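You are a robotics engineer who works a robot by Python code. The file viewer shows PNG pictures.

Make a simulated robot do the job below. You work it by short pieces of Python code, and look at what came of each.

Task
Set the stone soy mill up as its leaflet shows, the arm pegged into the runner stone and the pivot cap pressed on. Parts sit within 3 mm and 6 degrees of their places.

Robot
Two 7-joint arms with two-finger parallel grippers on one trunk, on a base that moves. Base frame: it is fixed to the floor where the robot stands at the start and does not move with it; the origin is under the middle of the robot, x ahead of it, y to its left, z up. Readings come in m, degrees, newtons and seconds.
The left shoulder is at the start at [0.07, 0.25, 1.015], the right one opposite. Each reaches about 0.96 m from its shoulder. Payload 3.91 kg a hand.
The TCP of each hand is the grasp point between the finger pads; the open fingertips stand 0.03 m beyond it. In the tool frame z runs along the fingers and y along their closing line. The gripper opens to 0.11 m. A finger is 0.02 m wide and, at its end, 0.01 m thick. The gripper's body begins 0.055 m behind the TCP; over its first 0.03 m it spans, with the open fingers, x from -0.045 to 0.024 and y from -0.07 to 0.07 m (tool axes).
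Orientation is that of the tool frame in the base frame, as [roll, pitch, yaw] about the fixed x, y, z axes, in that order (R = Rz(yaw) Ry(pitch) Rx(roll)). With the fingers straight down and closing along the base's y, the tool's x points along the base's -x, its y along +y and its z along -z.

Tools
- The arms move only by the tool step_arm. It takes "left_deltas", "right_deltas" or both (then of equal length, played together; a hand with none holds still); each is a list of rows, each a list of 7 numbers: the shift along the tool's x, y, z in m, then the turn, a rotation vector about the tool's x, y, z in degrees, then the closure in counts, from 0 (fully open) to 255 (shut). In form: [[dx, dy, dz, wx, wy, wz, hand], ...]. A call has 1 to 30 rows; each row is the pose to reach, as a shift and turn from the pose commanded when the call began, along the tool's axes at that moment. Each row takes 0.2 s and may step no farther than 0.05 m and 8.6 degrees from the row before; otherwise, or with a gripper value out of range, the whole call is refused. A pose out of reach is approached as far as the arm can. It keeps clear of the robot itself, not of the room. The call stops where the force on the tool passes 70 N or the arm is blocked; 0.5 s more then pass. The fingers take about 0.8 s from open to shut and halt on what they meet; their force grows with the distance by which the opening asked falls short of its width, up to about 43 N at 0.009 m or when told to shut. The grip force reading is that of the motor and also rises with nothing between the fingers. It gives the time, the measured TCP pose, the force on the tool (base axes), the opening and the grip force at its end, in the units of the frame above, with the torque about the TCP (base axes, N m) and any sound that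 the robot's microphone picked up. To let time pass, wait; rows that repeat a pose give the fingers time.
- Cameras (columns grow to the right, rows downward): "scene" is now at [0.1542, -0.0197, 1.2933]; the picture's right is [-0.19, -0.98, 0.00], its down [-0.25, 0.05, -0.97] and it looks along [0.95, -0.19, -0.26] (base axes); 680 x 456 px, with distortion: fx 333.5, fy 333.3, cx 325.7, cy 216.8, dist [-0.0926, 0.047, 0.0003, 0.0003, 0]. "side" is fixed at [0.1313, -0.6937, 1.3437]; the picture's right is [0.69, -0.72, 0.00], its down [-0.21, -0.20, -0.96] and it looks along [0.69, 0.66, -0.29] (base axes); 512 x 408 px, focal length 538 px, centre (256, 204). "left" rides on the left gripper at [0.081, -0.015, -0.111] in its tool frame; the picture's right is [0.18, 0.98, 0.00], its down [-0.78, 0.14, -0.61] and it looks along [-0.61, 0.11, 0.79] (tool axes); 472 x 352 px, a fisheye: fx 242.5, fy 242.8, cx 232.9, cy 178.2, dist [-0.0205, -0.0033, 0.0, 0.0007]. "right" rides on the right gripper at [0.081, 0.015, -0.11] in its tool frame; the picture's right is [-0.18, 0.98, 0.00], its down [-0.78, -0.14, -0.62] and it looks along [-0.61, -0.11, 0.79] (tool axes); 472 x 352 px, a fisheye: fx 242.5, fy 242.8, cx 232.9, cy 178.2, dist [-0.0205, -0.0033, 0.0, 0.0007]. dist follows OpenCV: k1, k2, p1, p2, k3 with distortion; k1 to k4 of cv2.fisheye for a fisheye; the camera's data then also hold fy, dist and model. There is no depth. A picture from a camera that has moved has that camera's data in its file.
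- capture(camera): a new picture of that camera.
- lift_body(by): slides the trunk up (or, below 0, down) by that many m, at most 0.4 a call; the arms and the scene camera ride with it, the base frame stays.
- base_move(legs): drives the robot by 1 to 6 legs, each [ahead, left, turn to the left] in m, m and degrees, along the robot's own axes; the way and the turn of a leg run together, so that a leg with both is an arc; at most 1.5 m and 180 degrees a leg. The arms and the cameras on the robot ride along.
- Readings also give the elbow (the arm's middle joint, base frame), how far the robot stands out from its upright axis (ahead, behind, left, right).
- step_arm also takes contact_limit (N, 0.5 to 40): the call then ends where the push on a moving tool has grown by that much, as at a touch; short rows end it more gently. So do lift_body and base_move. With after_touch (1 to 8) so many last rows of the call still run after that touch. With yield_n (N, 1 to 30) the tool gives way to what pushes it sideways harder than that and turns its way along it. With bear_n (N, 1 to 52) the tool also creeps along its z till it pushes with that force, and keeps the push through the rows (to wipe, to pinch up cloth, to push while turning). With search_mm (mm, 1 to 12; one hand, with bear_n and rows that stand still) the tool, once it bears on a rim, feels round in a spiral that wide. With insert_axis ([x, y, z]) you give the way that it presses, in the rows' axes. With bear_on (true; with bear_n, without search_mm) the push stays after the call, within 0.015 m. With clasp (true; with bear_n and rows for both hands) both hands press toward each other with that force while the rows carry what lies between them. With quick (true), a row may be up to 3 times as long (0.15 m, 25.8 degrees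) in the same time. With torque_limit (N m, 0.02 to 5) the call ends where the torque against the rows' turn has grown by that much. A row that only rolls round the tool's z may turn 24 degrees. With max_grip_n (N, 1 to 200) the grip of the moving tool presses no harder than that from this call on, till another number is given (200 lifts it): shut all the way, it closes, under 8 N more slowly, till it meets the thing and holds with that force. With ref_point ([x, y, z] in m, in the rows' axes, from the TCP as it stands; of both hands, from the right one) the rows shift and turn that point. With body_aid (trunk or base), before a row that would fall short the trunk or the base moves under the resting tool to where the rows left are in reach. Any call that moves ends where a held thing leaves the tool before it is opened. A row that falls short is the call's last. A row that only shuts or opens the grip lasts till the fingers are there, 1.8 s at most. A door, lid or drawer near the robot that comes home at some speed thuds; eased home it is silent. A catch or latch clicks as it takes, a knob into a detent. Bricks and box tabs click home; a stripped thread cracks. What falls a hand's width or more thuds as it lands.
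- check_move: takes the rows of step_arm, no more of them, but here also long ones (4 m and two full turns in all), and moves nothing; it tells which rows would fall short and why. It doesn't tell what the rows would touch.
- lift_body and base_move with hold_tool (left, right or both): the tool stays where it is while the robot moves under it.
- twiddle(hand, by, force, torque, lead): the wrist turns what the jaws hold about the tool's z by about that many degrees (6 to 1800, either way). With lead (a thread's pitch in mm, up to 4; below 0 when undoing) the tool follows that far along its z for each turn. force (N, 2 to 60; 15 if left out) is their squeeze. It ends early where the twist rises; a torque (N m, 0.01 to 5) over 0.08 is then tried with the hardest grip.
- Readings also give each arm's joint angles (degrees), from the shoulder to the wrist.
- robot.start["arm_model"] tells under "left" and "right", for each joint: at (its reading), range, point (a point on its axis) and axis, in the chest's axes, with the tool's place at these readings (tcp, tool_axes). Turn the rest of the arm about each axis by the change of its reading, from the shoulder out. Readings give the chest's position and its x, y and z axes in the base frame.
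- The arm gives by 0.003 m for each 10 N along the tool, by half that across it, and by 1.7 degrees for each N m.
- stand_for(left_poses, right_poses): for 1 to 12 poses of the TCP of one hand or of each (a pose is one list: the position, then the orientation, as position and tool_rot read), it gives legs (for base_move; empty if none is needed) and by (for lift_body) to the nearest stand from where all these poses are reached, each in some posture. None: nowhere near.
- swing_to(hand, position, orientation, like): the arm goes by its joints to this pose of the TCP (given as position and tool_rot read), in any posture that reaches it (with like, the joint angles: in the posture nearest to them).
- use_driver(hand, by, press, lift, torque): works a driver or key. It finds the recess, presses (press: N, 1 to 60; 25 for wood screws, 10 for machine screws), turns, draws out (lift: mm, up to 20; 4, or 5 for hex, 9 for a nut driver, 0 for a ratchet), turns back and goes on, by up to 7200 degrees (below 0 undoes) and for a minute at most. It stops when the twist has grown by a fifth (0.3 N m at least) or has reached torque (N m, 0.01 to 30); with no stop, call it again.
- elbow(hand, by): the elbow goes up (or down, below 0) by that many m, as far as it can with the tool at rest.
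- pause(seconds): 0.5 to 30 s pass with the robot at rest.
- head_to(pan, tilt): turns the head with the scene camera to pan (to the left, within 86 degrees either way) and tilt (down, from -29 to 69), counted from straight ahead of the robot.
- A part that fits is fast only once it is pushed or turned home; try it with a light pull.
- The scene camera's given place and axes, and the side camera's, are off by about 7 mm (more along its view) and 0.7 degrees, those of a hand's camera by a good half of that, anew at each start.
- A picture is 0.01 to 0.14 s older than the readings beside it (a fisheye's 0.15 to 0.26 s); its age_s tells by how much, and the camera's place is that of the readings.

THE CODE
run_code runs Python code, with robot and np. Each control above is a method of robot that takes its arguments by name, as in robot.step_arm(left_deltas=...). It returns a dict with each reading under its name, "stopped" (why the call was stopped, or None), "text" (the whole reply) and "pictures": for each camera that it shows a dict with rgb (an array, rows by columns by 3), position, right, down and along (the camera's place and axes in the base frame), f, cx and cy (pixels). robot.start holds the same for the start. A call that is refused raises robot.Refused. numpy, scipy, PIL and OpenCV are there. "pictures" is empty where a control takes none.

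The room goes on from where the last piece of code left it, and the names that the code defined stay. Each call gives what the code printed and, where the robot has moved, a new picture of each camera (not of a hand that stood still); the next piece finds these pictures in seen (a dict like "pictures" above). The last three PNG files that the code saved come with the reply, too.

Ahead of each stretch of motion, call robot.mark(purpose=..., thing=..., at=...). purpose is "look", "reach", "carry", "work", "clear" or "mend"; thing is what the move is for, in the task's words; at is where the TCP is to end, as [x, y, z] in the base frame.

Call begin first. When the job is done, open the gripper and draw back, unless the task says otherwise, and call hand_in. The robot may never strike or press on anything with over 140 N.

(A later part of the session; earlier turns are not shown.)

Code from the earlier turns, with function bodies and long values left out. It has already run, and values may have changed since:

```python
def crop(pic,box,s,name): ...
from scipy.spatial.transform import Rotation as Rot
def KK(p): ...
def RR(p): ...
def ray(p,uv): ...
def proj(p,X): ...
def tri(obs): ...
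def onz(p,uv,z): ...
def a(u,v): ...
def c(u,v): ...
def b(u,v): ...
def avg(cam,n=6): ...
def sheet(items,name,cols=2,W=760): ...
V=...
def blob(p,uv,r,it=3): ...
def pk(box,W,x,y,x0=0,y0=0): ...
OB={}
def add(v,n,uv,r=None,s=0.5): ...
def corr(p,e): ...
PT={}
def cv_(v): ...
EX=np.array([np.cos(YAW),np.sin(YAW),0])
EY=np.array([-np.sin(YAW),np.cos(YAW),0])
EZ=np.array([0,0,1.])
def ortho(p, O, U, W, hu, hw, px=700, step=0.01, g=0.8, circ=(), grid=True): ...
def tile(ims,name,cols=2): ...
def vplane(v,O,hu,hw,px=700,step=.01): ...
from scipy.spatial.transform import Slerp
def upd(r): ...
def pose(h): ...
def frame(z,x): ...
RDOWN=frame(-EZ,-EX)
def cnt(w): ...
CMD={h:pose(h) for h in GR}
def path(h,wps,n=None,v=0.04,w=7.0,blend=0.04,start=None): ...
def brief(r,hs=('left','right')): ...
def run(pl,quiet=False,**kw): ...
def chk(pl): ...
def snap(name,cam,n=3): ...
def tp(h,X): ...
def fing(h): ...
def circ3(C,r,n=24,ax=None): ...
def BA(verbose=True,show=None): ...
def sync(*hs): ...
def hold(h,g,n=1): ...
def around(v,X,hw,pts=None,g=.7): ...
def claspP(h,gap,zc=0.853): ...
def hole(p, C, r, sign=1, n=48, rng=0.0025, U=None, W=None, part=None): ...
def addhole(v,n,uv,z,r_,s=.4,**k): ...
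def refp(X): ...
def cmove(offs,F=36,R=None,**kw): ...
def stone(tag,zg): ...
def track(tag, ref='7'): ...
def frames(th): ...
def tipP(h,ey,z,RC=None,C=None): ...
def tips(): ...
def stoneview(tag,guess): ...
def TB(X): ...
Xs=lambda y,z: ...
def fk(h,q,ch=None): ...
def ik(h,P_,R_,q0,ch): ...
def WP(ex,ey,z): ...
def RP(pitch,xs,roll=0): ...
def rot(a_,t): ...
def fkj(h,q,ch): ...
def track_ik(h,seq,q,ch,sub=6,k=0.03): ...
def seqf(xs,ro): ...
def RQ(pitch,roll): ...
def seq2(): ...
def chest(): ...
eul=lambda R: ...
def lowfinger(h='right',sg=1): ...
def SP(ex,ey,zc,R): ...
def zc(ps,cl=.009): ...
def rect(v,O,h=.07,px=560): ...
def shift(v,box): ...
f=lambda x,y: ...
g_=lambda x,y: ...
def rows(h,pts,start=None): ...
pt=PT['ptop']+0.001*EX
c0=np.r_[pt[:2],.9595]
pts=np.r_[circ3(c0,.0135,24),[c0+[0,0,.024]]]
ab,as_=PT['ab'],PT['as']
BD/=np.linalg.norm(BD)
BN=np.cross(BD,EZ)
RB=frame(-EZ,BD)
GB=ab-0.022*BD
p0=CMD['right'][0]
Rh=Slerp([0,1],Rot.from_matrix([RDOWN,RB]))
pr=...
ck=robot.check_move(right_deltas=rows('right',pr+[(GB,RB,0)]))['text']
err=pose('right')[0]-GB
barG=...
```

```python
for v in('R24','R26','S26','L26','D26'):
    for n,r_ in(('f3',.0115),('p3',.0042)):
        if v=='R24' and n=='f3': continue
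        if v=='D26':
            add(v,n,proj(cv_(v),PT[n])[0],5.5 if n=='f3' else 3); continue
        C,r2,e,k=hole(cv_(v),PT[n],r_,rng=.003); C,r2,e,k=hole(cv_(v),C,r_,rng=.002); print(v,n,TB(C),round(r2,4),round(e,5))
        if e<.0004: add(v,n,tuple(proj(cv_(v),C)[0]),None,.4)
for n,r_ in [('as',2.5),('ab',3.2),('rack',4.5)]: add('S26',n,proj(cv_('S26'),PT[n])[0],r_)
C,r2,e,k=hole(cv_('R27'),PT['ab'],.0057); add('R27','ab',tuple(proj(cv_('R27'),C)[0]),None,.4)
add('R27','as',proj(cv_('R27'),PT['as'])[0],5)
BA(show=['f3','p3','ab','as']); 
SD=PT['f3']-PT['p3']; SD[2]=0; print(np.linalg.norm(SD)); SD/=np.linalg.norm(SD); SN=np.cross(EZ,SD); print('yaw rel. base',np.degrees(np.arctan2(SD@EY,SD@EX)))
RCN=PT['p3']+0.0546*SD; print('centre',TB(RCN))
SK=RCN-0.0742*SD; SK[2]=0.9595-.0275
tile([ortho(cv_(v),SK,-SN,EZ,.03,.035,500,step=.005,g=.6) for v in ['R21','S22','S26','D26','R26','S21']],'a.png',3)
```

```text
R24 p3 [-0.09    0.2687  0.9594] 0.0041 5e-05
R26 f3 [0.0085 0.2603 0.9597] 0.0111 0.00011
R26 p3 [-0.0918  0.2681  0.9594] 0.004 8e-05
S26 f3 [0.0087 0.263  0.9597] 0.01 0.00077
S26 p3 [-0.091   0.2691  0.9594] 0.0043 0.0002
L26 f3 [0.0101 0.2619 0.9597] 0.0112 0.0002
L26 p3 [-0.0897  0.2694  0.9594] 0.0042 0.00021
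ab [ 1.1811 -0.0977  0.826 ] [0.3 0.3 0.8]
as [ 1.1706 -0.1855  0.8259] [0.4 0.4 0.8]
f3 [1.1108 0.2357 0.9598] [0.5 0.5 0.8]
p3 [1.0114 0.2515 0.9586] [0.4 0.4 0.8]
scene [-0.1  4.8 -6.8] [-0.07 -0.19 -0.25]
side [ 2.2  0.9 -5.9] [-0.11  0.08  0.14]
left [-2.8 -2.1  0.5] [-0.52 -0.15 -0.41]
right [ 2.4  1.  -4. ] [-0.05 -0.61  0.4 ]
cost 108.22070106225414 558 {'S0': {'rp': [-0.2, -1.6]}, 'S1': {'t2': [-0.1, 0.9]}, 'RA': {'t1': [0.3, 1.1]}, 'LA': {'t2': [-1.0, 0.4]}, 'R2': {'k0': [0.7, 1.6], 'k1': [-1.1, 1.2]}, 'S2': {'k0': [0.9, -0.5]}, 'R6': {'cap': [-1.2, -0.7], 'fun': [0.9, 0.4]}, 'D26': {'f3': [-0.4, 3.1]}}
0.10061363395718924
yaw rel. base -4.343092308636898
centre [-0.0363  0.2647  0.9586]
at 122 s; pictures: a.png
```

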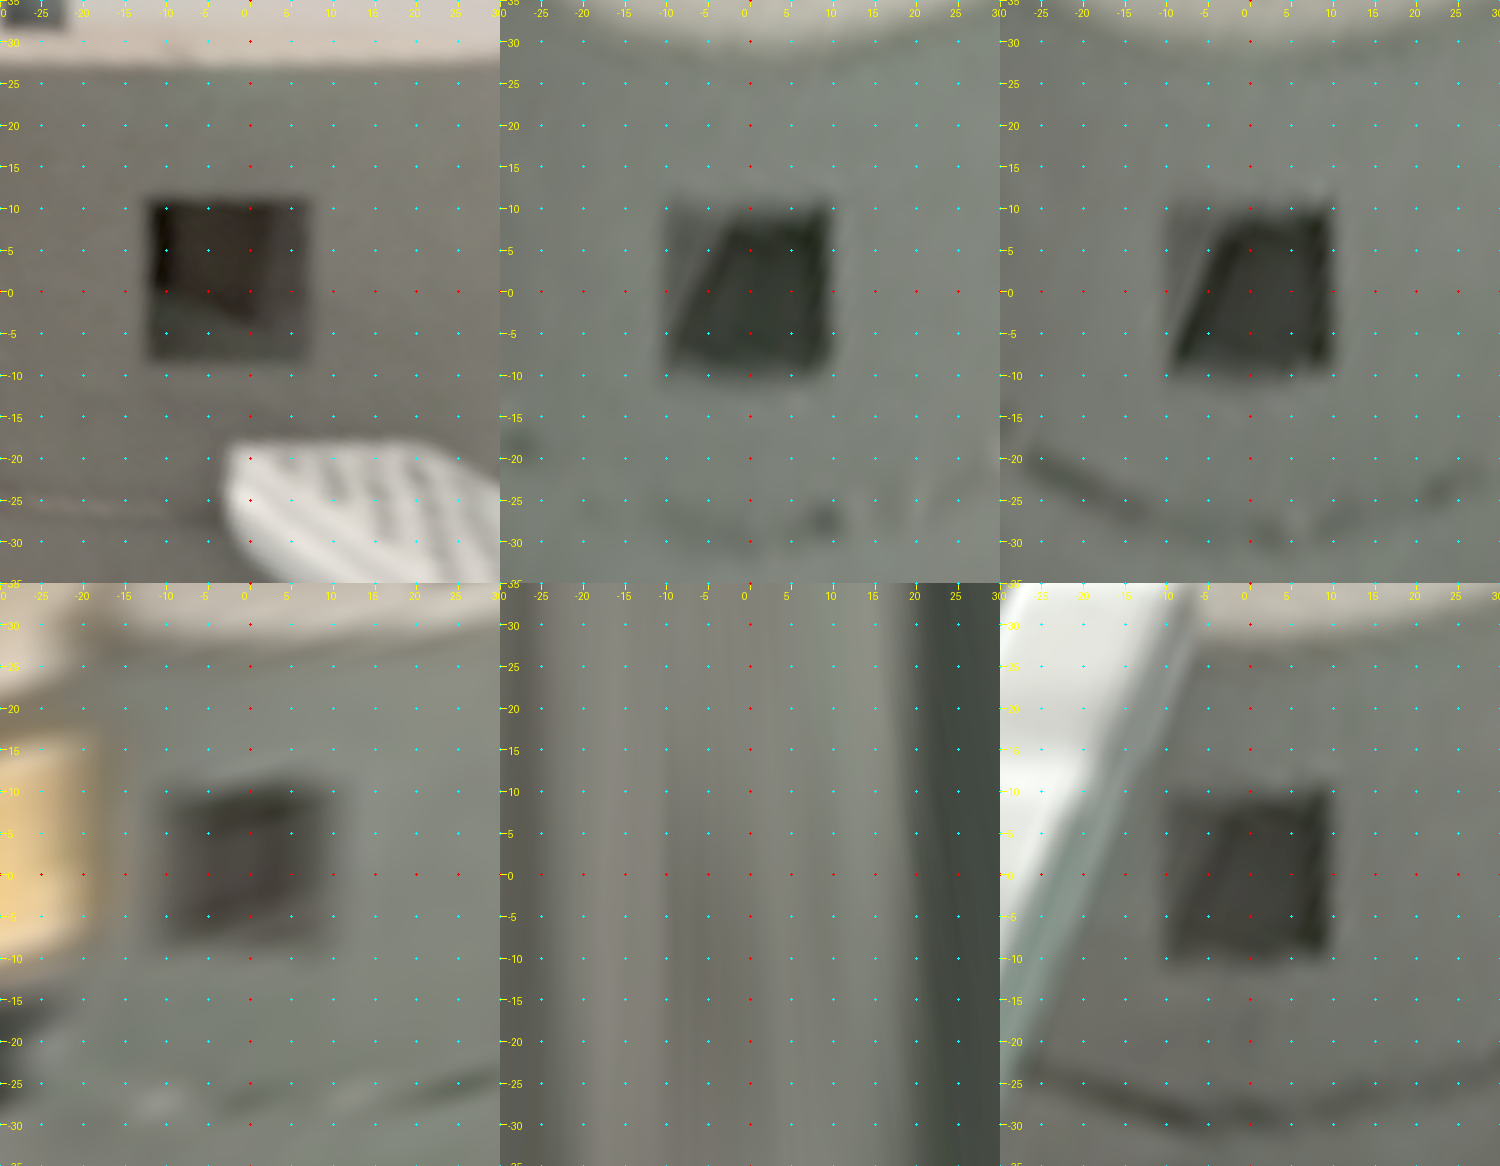

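```python
del OB[('D26','f3')]
SK[2]=0.9327; RS=frame(-EZ,-SD); TIP=np.array([-.0853,0,.022])
IN=SK+0.0375*SD-RS@TIP; HV=SK-0.007*SD-RS@TIP; print(IN,HV)
robot.mark(purpose="carry",thing="arm",at=IN.tolist())
p0=CMD['right'][0]; Rh=Slerp([0,1],Rot.from_matrix([RB,RS]))
pr=path('right',[(p0+[0,0,.05],RB,255),(p0+[-.03,0,.115],RB,None),(HV-.03*SD-.14*EY+[0,0,.02],Rh(.92).as_matrix(),None),(HV-.025*SD,RS,None),(HV,None,None)],blend=.02,v=.036)
ck=robot.check_move(right_deltas=rows('right',pr+[(IN,RS,255)]))['text']; print(ck,len(pr))
def barpts(tip=TIP):
    return tp('right',[[x,y,tip[2]+z] for x in(tip[0],tip[0]+.01,tip[0]+.04) for y in(-.0095,.0095) for z in(-.0095,.0095)]+[[tip[0]+.0185,0,tip[2]-.0095],[tip[0]+.107,0,tip[2]-.0095]])
def sockpts(): return np.array([SK+y*SN+z*EZ for y in(-.0102,.0102) for z in(-.0102,.0102)]+[PT['p3']])
if ck.startswith('every row'):
    res=run({'right':pr})
    snap('R29','right');snap('S29','scene');snap('L29','left');snap('D29','side')
    pts=np.r_[barpts(),sockpts()]
    sheet([around('S29',SK-.02*SD,35,pts),around('L29',SK-.02*SD,45,pts),around('D29',SK-.02*SD,30,pts),(V['R29'][0],(150,80,310,240),proj(cv_('R29'),pts),.7)],'a.png')
```

```text
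[0.9449 0.2621 0.9547] [0.9009 0.2691 0.9547]
every row is in reach 23
t 127.4 stopped: None
  right [0.9024, 0.2707, 0.9525] [179.9, 0.1, 170.8] F [-0.2, -0.1, -0.6] T [0.0, 0.0, 0.0] gap 0.0185 42.8 
    q [76.9, -2.7, -86.7, 101.1, 77.6, -96.2, 107.7]
  > right joints allow a turn about the tool's z of: [70.0, -280.0]
at 127 s; pictures: scene, right, side, a.png
```

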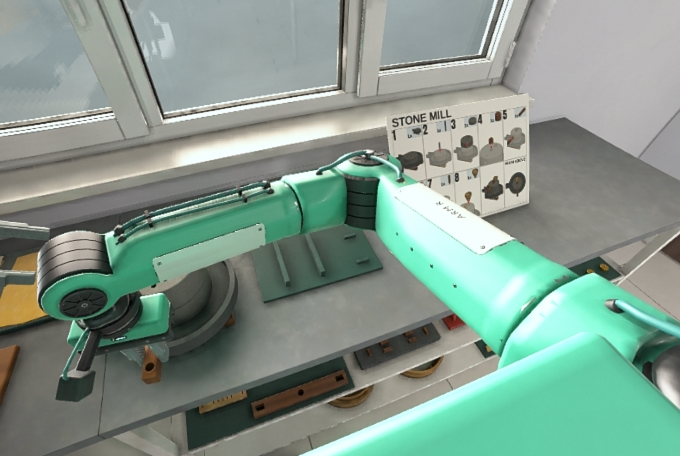

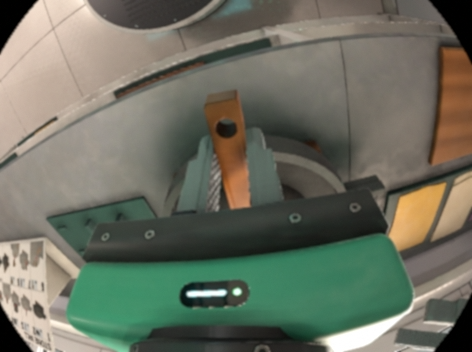

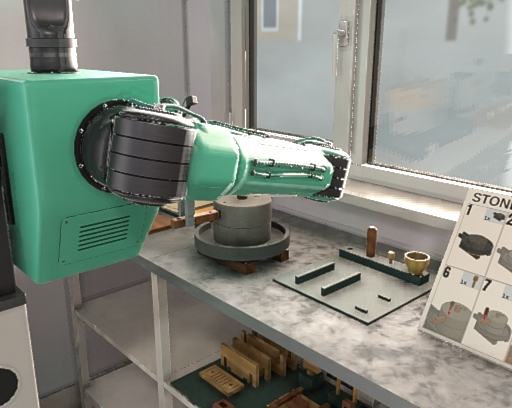

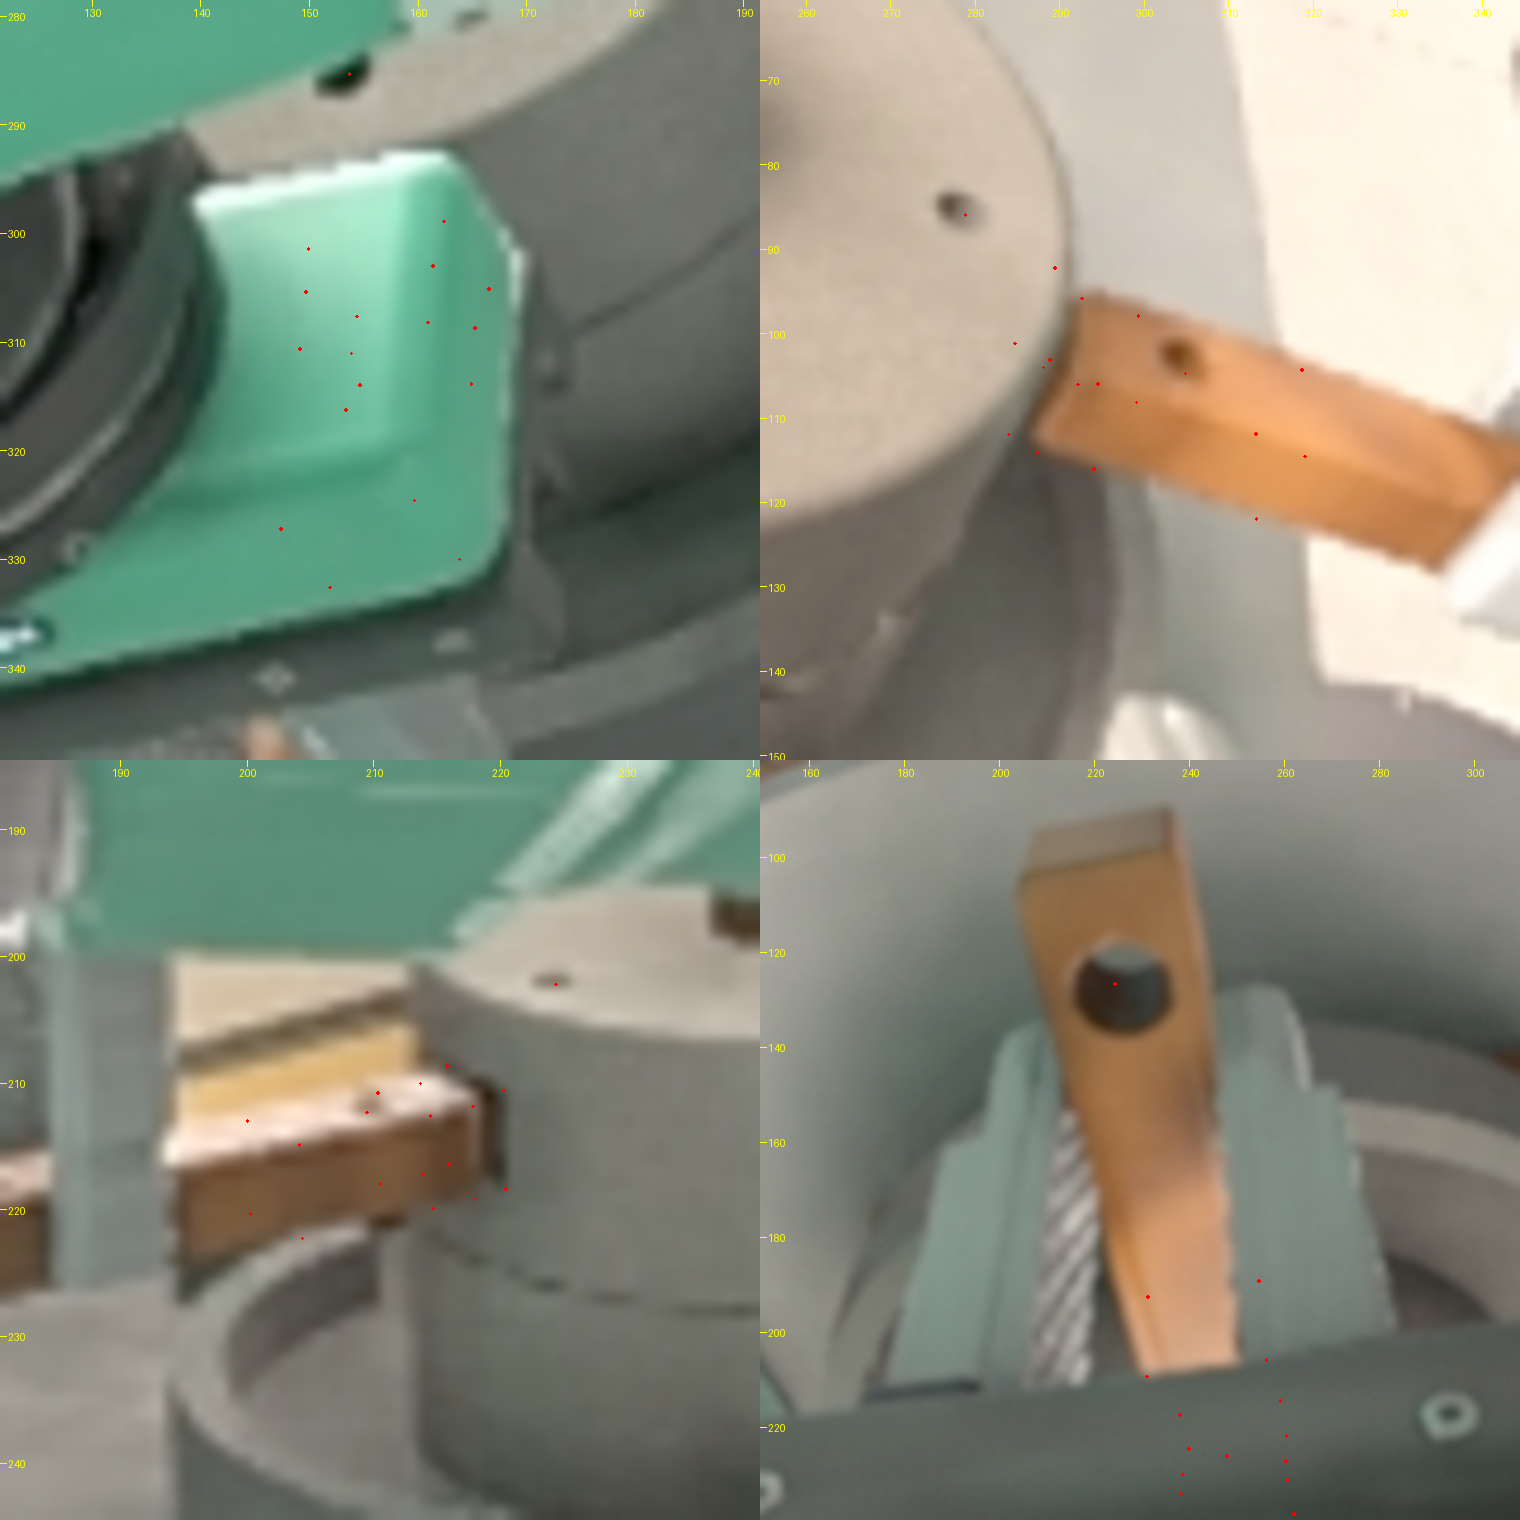

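```python
def rel(v,X,r_,mode='hole',ref=None):
    if mode=='hole':
        C,r2,e,k=hole(cv_(v),X,r_,rng=.003); C,r2,e,k=hole(cv_(v),C,r_,rng=.002); return proj(cv_(v),C)[0],round(e*1e3,2)
    return np.array(blob(V[v][0],proj(cv_(v),X)[0],r_)),0
sh=barpts()[-2]; bhh=barpts()[-1]
oL=rel('L29',PT['p3'],.0042)[0]-proj(cv_('L29'),PT['p3'])[0]; oD=rel('D29',PT['p3'],3,'b')[0]-proj(cv_('D29'),PT['p3'])[0]; print(oL,oD)
uL,e=rel('L29',onz(cv_('L29'),(304.3,102.7),sh[2]),.0042); print(uL,e); uD=np.array(blob(V['D29'][0],(209.6,211.7),1.8)); print(uD)
Xs_,e=tri([(cv_('L29'),uL-oL),(cv_('D29'),uD-oD)]); 
def SF(X): d=X-SK; return np.round([d@SD,d@SN,d[2]],4)
print('small hole',SF(Xs_),e,'kinematic',SF(sh))
uR,e=rel('R29',bhh,.0059); uS=np.array(blob(V['S29'][0],proj(cv_('S29'),bhh)[0],5)); print(uR,uS,proj(cv_('S29'),bhh))
print('big hole R',SF(onz(cv_('R29'),uR,bhh[2]+.001)),'S',SF(onz(cv_('S29'),uS,bhh[2]+.001)),'kin',SF(bhh))
p,R=pose('right')
ims=[ortho(cv_('R28'),barG[0]+barG[1]@[0,0,.0125],-barG[1][:,0],barG[1][:,1],.06,.02,1200,step=.005,g=.6),ortho(cv_('R29'),p+R@[0,0,.0125],-R[:,0],R[:,1],.06,.02,1200,step=.005,g=.6),ortho(cv_('L29'),np.r_[SK[:2],Xs_[2]]-.06*SD,SD,SN,.08,.025,1200,step=.005)]
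tile(ims,'a.png',1)
```

```text
[-0.6208 -0.502 ] [-0.6489  2.951 ]
[304.8167 103.2141] 0.28
[209.6158 211.7684]
small hole [-0.0209  0.0055  0.0147] [0.0014, 0.0014] kinematic [-0.0243  0.0016  0.0074]
[226.0851 129.0141] [149.1411 366.4488] [[149.8674 367.4644]]
big hole R [-0.1115  0.0027  0.0083] S [-0.1115  0.0026  0.0083] kin [-0.1128  0.0019  0.0073]
at 127 s; pictures: a.png
```

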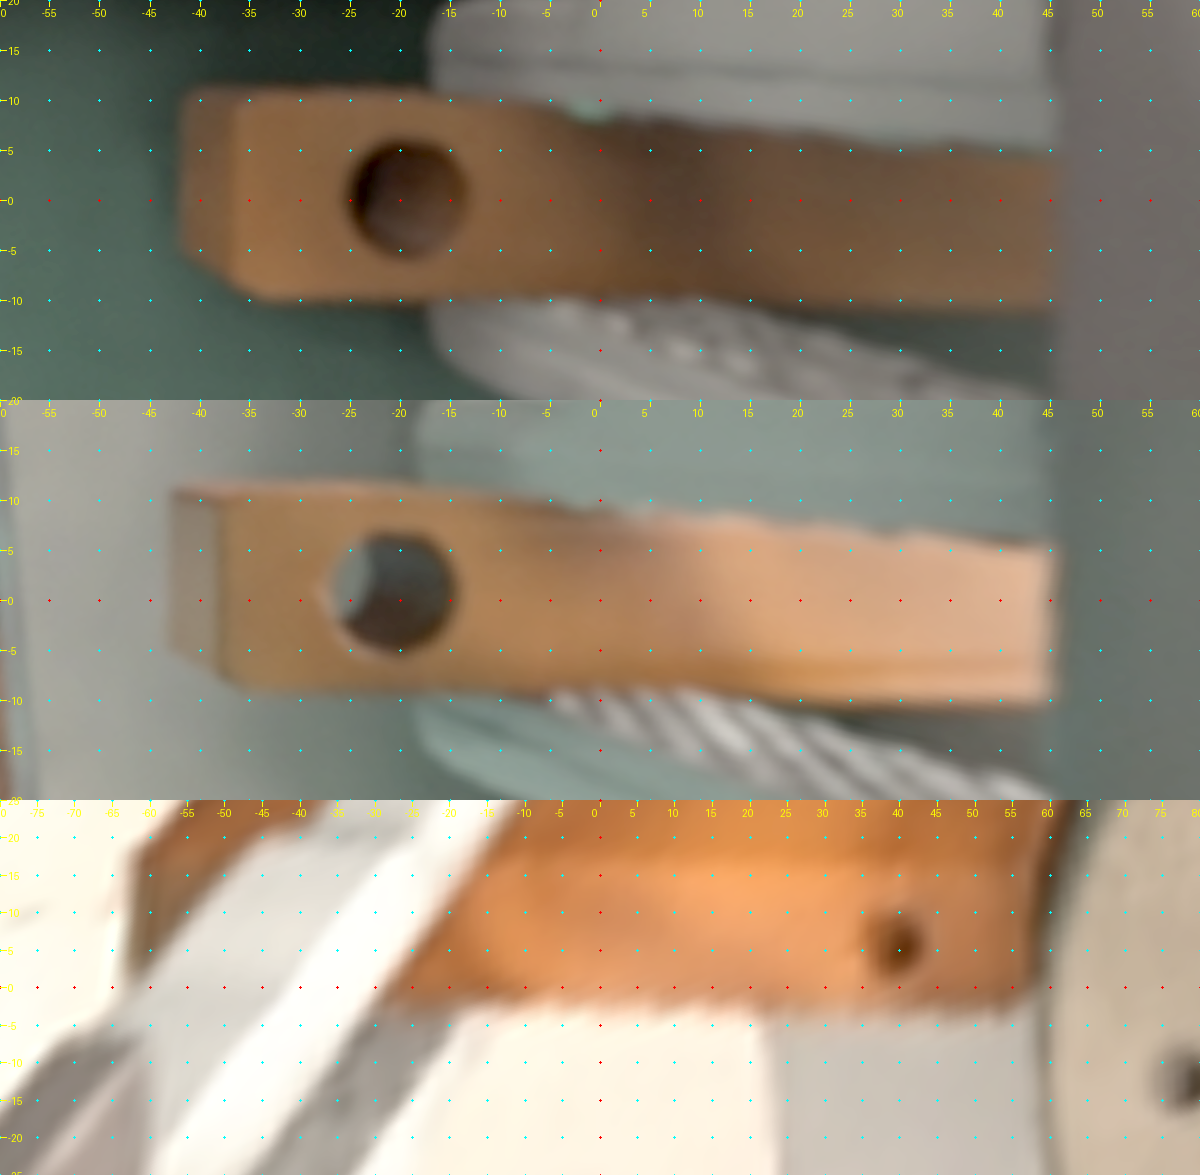

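```python
oD=np.array(blob(V['D29'][0],(224.0,202.0),1.6))-proj(cv_('D29'),PT['p3'])[0]; print(oD)
Xs_,e=tri([(cv_('L29'),uL-oL),(cv_('D29'),uD-oD)]); print('small hole',SF(Xs_),e,'kinematic',SF(sh))
for k_ in [k for k in OB if k[0]=='D26']: print(k_,OB[k_],proj(cv_('D26'),PT[k_[1]]))
crop(V['D29'][0],(200,195,232,227),24,'a.png')
```

```text
[-0.3771 -0.2883]
small hole [-0.0243  0.0001  0.0084] [0.0005, 0.0005] kinematic [-0.0243  0.0016  0.0074]
('D26', 'p3') ((223.94110985347496, 202.79275198264563), 0.25) [[224.4075 202.2108]]
at 127 s; pictures: a.png
```

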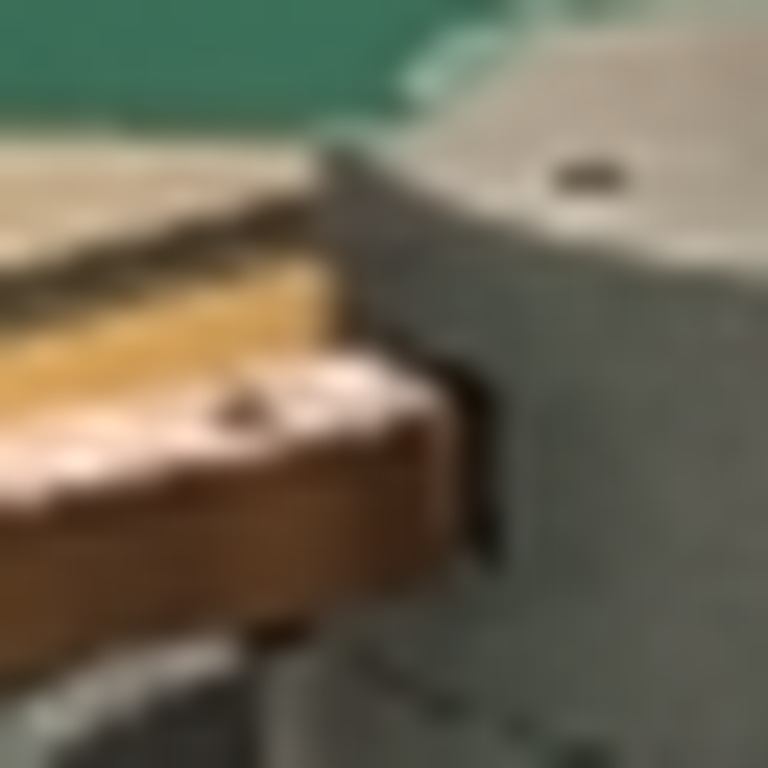

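```python
del OB[('D26','p3')]
pm,Rm=pose('right'); pc,Rc=CMD['right']; piv=pm+Rm@TIP
dR=Rot.from_euler('z',1.2,degrees=True).as_matrix()
p1=pc+(dR@(pm-piv)+piv-pm)+0.0003*SN+[0,0,.0009]; R1=dR@Rc; start=pm+(p1-pc)
res=run({'right':[(p1+d*SD,R1,255) for d in np.r_[.001,np.arange(.004,.0501,.004)]]},contact_limit=8)
print('travel',(pose('right')[0]-start)@SD,'side',(pose('right')[0]-start)@SN,'up',(pose('right')[0]-start)[2])
snap('R30','right');snap('S30','scene');snap('L30','left');snap('D30','side')
pts=np.r_[barpts(),sockpts()]
sheet([around('L30',SK-.01*SD,45,pts),around('D30',SK-.01*SD,30,pts)],'a.png')
```

```text
t 130.4 stopped: None
  right [0.9465, 0.2621, 0.955] [-179.9, -0.2, 172.0] F [-6.1, 1.3, 0.7] T [0.0, 0.09, -0.08] gap 0.0185 43.1 
    q [77.6, -1.2, -85.8, 95.9, 78.0, -95.6, 99.7]
  > right joints allow a turn about the tool's z of: [80.0, -270.0]
travel 0.04488895353426798 side -7.436000467529642e-05 up 0.0015999999999999348
at 130 s; pictures: scene, right, side, a.png
```

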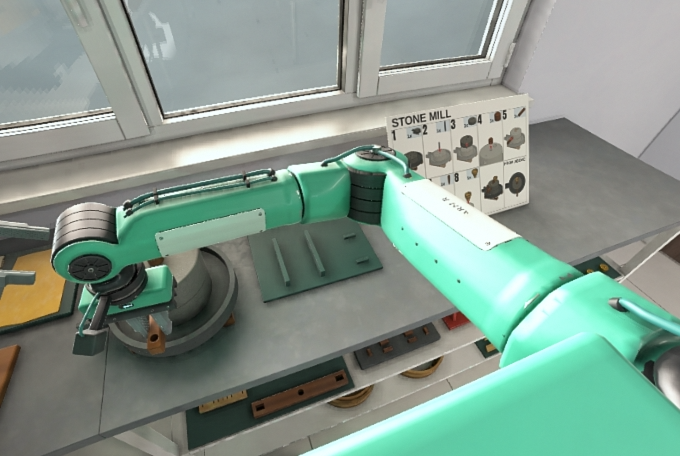

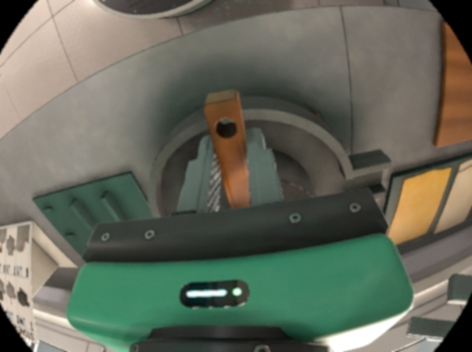

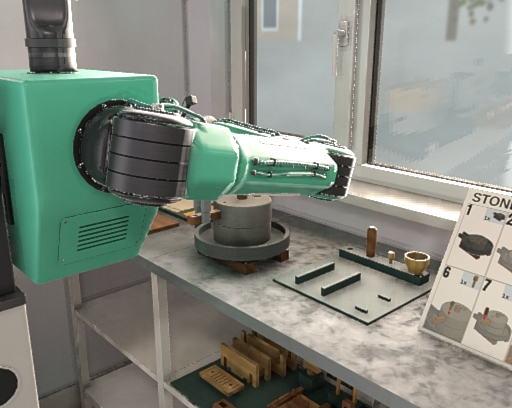

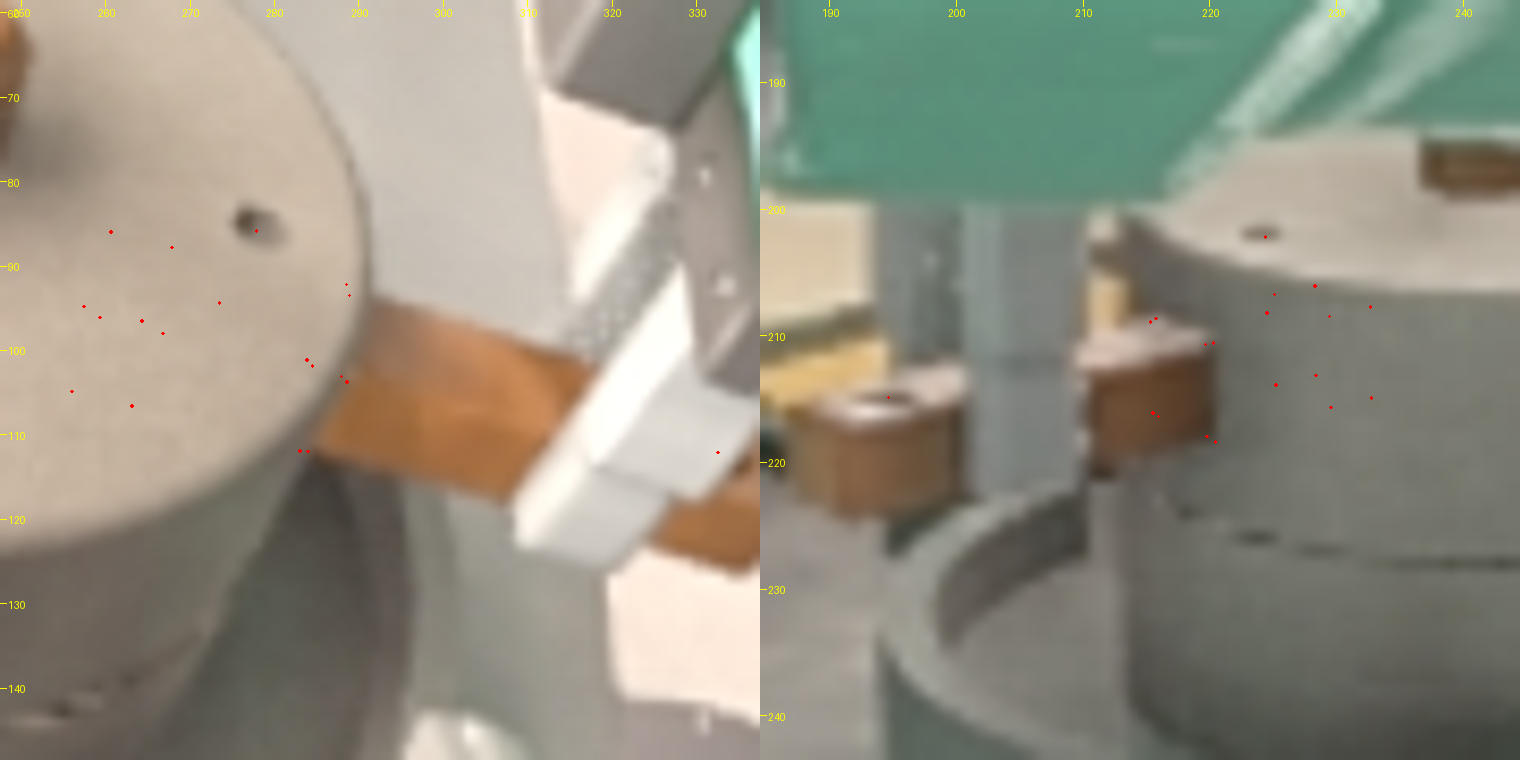

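```python
pc,Rc=CMD['right']; pc=pc-0.002*SD
def arc(a_):
    dR=Rot.from_euler('z',a_,degrees=True).as_matrix(); c0=np.r_[RCN[:2],pc[2]]
    return (c0+dR@(pc-c0),dR@Rc,255)
robot.mark(purpose="work",thing="arm",at=arc(4.8)[0].tolist())
res=run({'right':[arc(a_) for a_ in(.7,1.8,3,4.1,4.8)]})
snap('L31','left');snap('S31','scene');snap('R31','right')
def holeC(v,X,r_,rng=.003):
    C,r2,e,k=hole(cv_(v),X,r_,rng=rng); C,r2,e,k=hole(cv_(v),C,r_,rng=.002); return C,round(r2,4),round(e*1e3,2)
c0=np.r_[RCN[:2],.9593]
A=holeC('L31',c0+.046*EX+.001*EX,.0115); B=holeC('L31',c0-.0546*EX+.001*EX,.0042); print(TB(A[0]),A[1:],TB(B[0]),B[1:]); d=A[0]-B[0]; print('yaw rel. base',np.degrees(np.arctan2(d@EY,d@EX)))
sheet([around('L31',c0,75,np.array([A[0],B[0]]))],'a.png')
```

```text
t 131.8 stopped: None
  right [0.944, 0.2521, 0.9558] [-179.9, 0.1, 176.7] F [-1.3, 4.4, -1.8] T [0.09, 0.14, -0.07] gap 0.0185 43.0 
    q [77.7, 0.3, -85.9, 97.8, 78.1, -95.4, 95.4]
  > right joints allow a turn about the tool's z of: [80.0, -260.0]
[0.0088 0.2641 0.9593] (np.float64(0.0112), 0.2) [-0.0916  0.2658  0.9593] (np.float64(0.0041), 0.2)
yaw rel. base -0.9652922524364524
at 132 s; pictures: scene, right, side, a.png
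```

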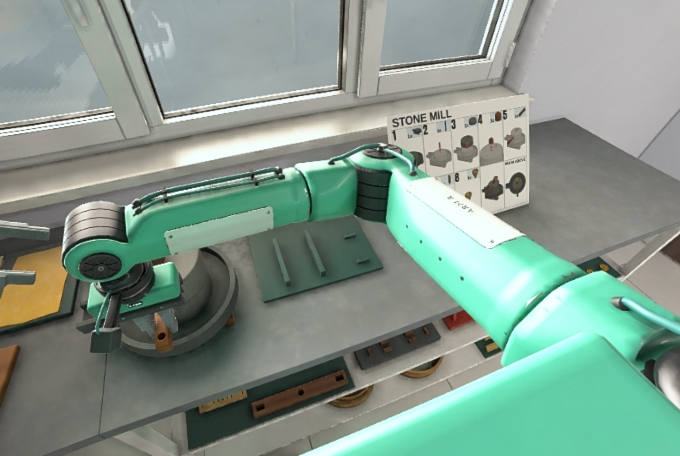

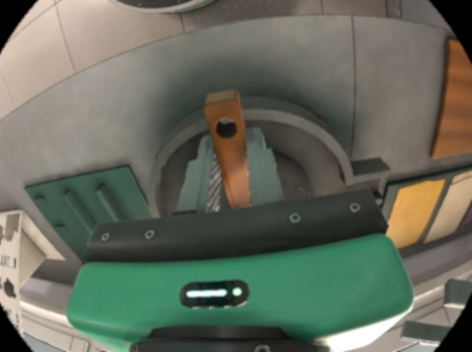

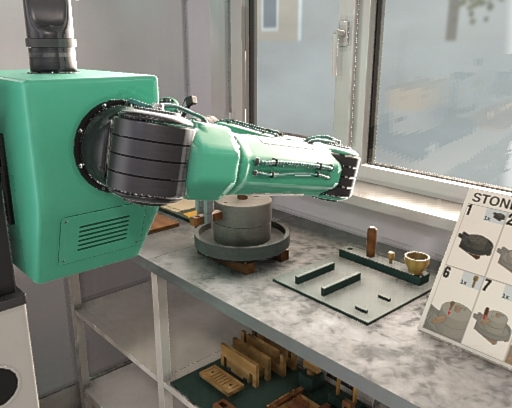

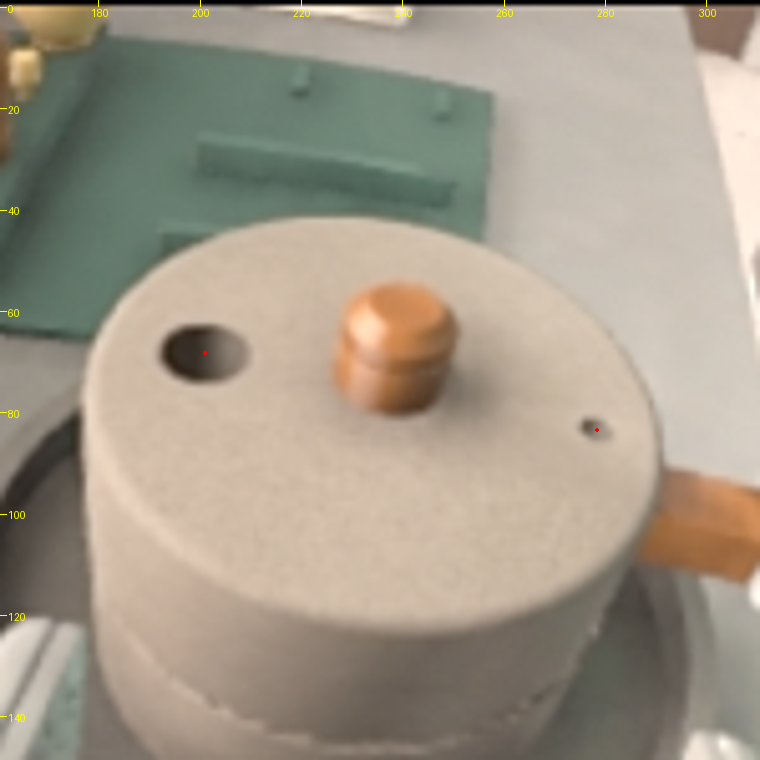

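```python
pc,Rc=CMD['right']; pm=pose('right')[0]
robot.mark(purpose="clear",thing="arm",at=(pm+[0,0,.06]).tolist())
pa=pc+0.002*EX+0.001*EY
res=run({'right':[(pa,Rc,255),(pa,Rc,cnt(.03)),(pc+.001*EY,Rc,cnt(.04)),(pc+[0,0,.008],Rc,cnt(.04)),(pc+[0,0,.035],Rc,cnt(.04)),(pc+[0,0,.06],Rc,cnt(.04))]})
snap('R32','right');snap('L32','left');snap('S32','scene')
peg=PT['peg']; GP=np.r_[peg[:2],0.871]
robot.mark(purpose="reach",thing="peg",at=GP.tolist())
p0=CMD['right'][0]
pr=path('right',[(p0+[.05,-.09,.02],RDOWN,cnt(.036)),(GP+[-.03,.03,.13],None,cnt(.03)),(GP+[0,0,.09],None,None),(GP+[0,0,.04],None,None)],blend=.025)
ck=robot.check_move(right_deltas=rows('right',pr+[(GP,RDOWN,0)]))['text']; print(ck,len(pr))
if ck.startswith('every row'):
    res=run({'right':pr}); print(GP,res['right_elbow'])
    snap('R33','right');snap('S33','scene');snap('L33','left');snap('D33','side')
    pts=np.r_[[peg],circ3(peg-[0,0,.002],.007,16),circ3(peg-[0,0,.018],.007,16),[peg-[0,0,.028]],[PT['han'],PT['fun']]]
    sheet([around('R33',peg,35,pts),around('R28',peg,35,pts),around('R27',peg,35,pts),around('S33',c0-.04*EX,70)],'a.png')
```

```text
t 133.7 stopped: None
  right [0.9455, 0.2524, 1.0136] [-179.7, 0.4, 176.8] F [-0.1, 0.0, 0.3] T [0.03, 0.0, 0.01] gap 0.0395 0.1 
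    q [82.4, -0.3, -81.7, 98.4, 83.0, -99.4, 96.4]
  > right joints allow a turn about the tool's z of: [80.0, -260.0]
every row is in reach 17
t 137.4 stopped: None
  right [1.2326, -0.0983, 0.9101] [-179.7, 0.4, 175.3] F [0.2, -0.3, 0.3] T [0.01, -0.02, 0.01] gap 0.0306 0.1 
    q [77.1, 22.4, -80.3, 58.1, 76.9, -87.4, 35.4]
  > right joints allow a turn about the tool's z of: [140.0, -200.0]
[ 1.2336 -0.0971  0.871 ] [0.9005, -0.269, 1.1221]
at 137 s; pictures: scene, right, side, a.png
```

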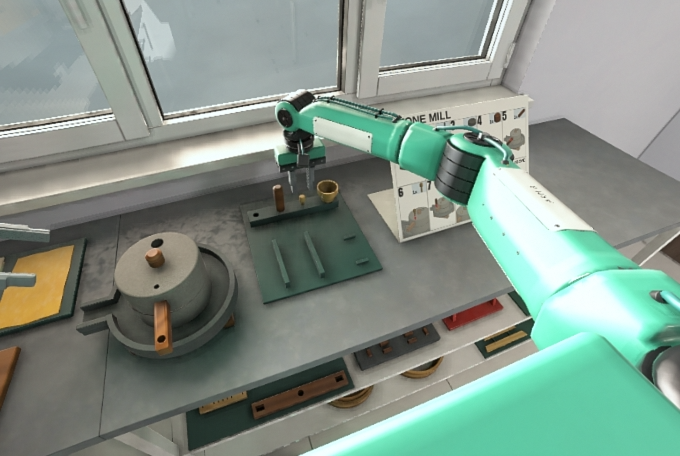

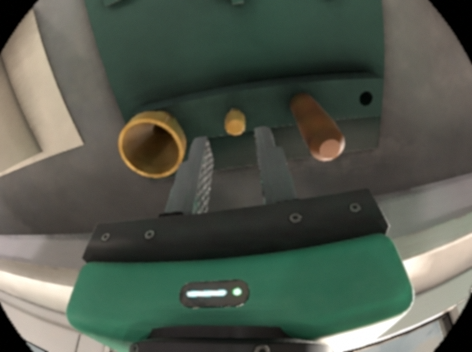

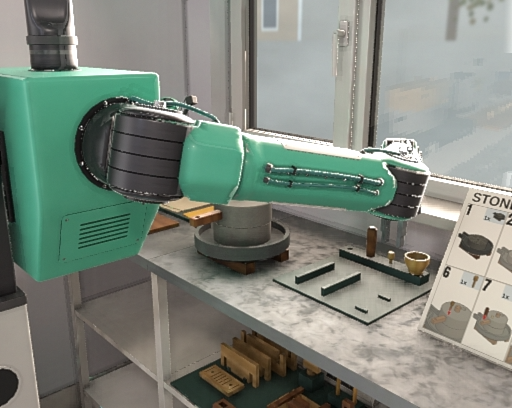

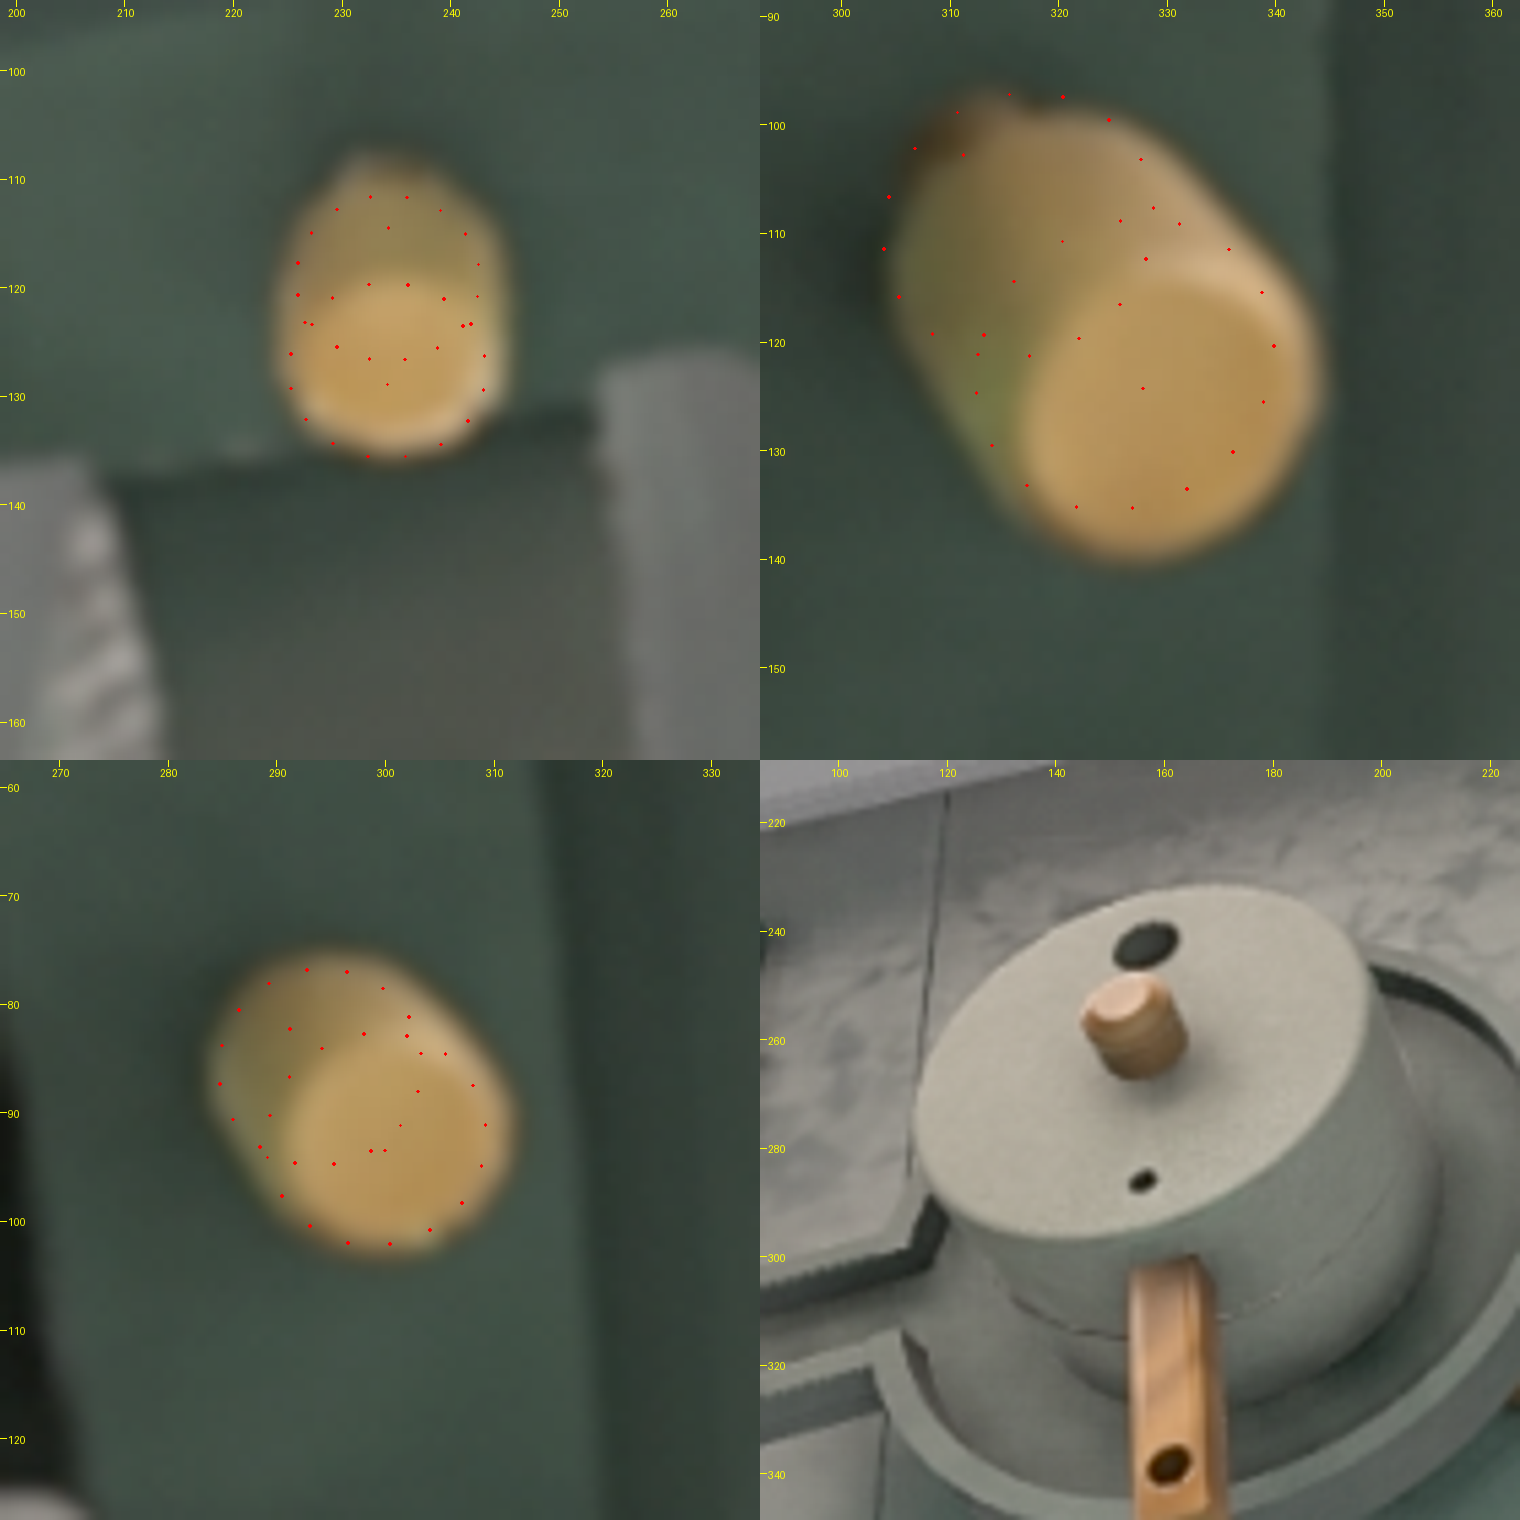

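```python
add('R33','peg',(234.4,126.4),None,.6);add('R28','peg',(329.6,127.2),None,1.0);add('R27','peg',(300.5,93.0),None,.7)
C,r2,e=holeC('R33',PT['rack'],.007); print('rack',TB(C),r2,e); add('R33','rack',tuple(proj(cv_('R33'),C)[0]),None,.4)
C,r2,e,k=hole(cv_('R33'),PT['fun'],.0275,sign=-1,rng=.004,part=(-80,80)); print('fun',TB(C),r2,e)
sheet([around('R33',PT['han'],30,[PT['han']]),around('R33',PT['fun'],45,np.r_[[PT['fun']],circ3(PT['fun'],.028,36)])],'a.png')
add('S33','rack',proj(cv_('S33'),PT['rack'])[0],4.5)
c1=holeC('S33',c0+.046*EX,.0115); c2=holeC('S33',c0-.055*EX,.0042); c3=holeC('S33',np.r_[(c0-.143*EX)[:2],.9415],.006); print([(TB(c[0]),c[1:]) for c in(c1,c2,c3)])
l1=holeC('L33',c0+.046*EX,.0115); l2=holeC('L33',c0-.055*EX,.0042); l3=holeC('L33',np.r_[(c0-.143*EX)[:2],.9415],.006); print([(TB(c[0]),c[1:]) for c in(l1,l2,l3)])
for n,cs,cl in(('f4',c1,l1),('p4',c2,l2),('h4',c3,l3)):
    add('S33',n,tuple(proj(cv_('S33'),cs[0])[0]),None,.35); add('L33',n,tuple(proj(cv_('L33'),cl[0])[0]),None,.4)
r3=holeC('R32',np.r_[(c0-.143*EX)[:2],.9415],.006); print(TB(r3[0]),r3[1:]); add('R32','h4',tuple(proj(cv_('R32'),r3[0])[0]),None,.4)
BA(show=['peg','han','fun','rack','f4','p4','h4']); print([TB(PT[n]) for n in('f4','p4','h4')])
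```

```text
rack [0.1607 0.0651 0.824 ] 0.007 0.1
fun [ 0.1571 -0.1278  0.8688] 0.027565258474142974 0.00039921638790312903
[(array([0.0098, 0.2642, 0.9593]), (np.float64(0.0113), 0.19)), (array([-0.091 ,  0.2648,  0.9593]), (np.float64(0.0042), 0.18)), (array([-0.1794,  0.2641,  0.9415]), (np.float64(0.0061), 0.15))]
[(array([0.0091, 0.2644, 0.9593]), (np.float64(0.0112), 0.17)), (array([-0.0913,  0.2654,  0.9593]), (np.float64(0.004), 0.18)), (array([-0.1788,  0.2649,  0.9415]), (np.float64(0.0061), 0.43))]
[-0.1791  0.2641  0.9415] (np.float64(0.0059), 0.1)
f4 [1.1107 0.2385 0.9594] [0.8 0.7 1. ]
fun [ 1.227  -0.1662  0.8687] [0.8 0.6 1. ]
h4 [0.9231 0.2539 0.9411] [0.6 0.5 1.1]
han [ 1.2388 -0.0373  0.9054] [0.7 0.5 0.9]
p4 [1.0107 0.2475 0.9592] [0.7 0.7 1. ]
peg [ 1.2334 -0.0972  0.8573] [0.5 0.4 0.9]
rack [1.2461 0.0272 0.8258] [0.8 0.4 1.1]
scene [-0.5  4.5 -6.6] [-0.11 -0.15 -0.25]
side [ 1.5  2.4 -6.8] [-0.04  0.1   0.13]
left [-2.7 -2.4  1. ] [-0.5  -0.15 -0.44]
right [ 2.1  1.1 -3.8] [-0.04 -0.59  0.43]
cost 89.39025540215783 602 {'S0': {'rp': [-0.2, -1.6]}, 'S1': {'t2': [-0.1, 0.9]}, 'RA': {'t1': [0.3, 1.1]}, 'LA': {'t2': [-1.0, 0.4]}, 'R2': {'k0': [1.0, 1.6], 'k1': [-0.7, 1.2]}, 'R6': {'cap': [-1.0, -0.7], 'fun': [0.9, 0.4]}, 'R28': {'peg': [-0.8, -1.6]}, 'R33': {'peg': [-0.3, 1.0]}}
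[array([0.0092, 0.2639, 0.9594]), array([-0.0911,  0.2647,  0.9592]), array([-0.179 ,  0.264 ,  0.9411])]
at 137 s; pictures: a.png
```

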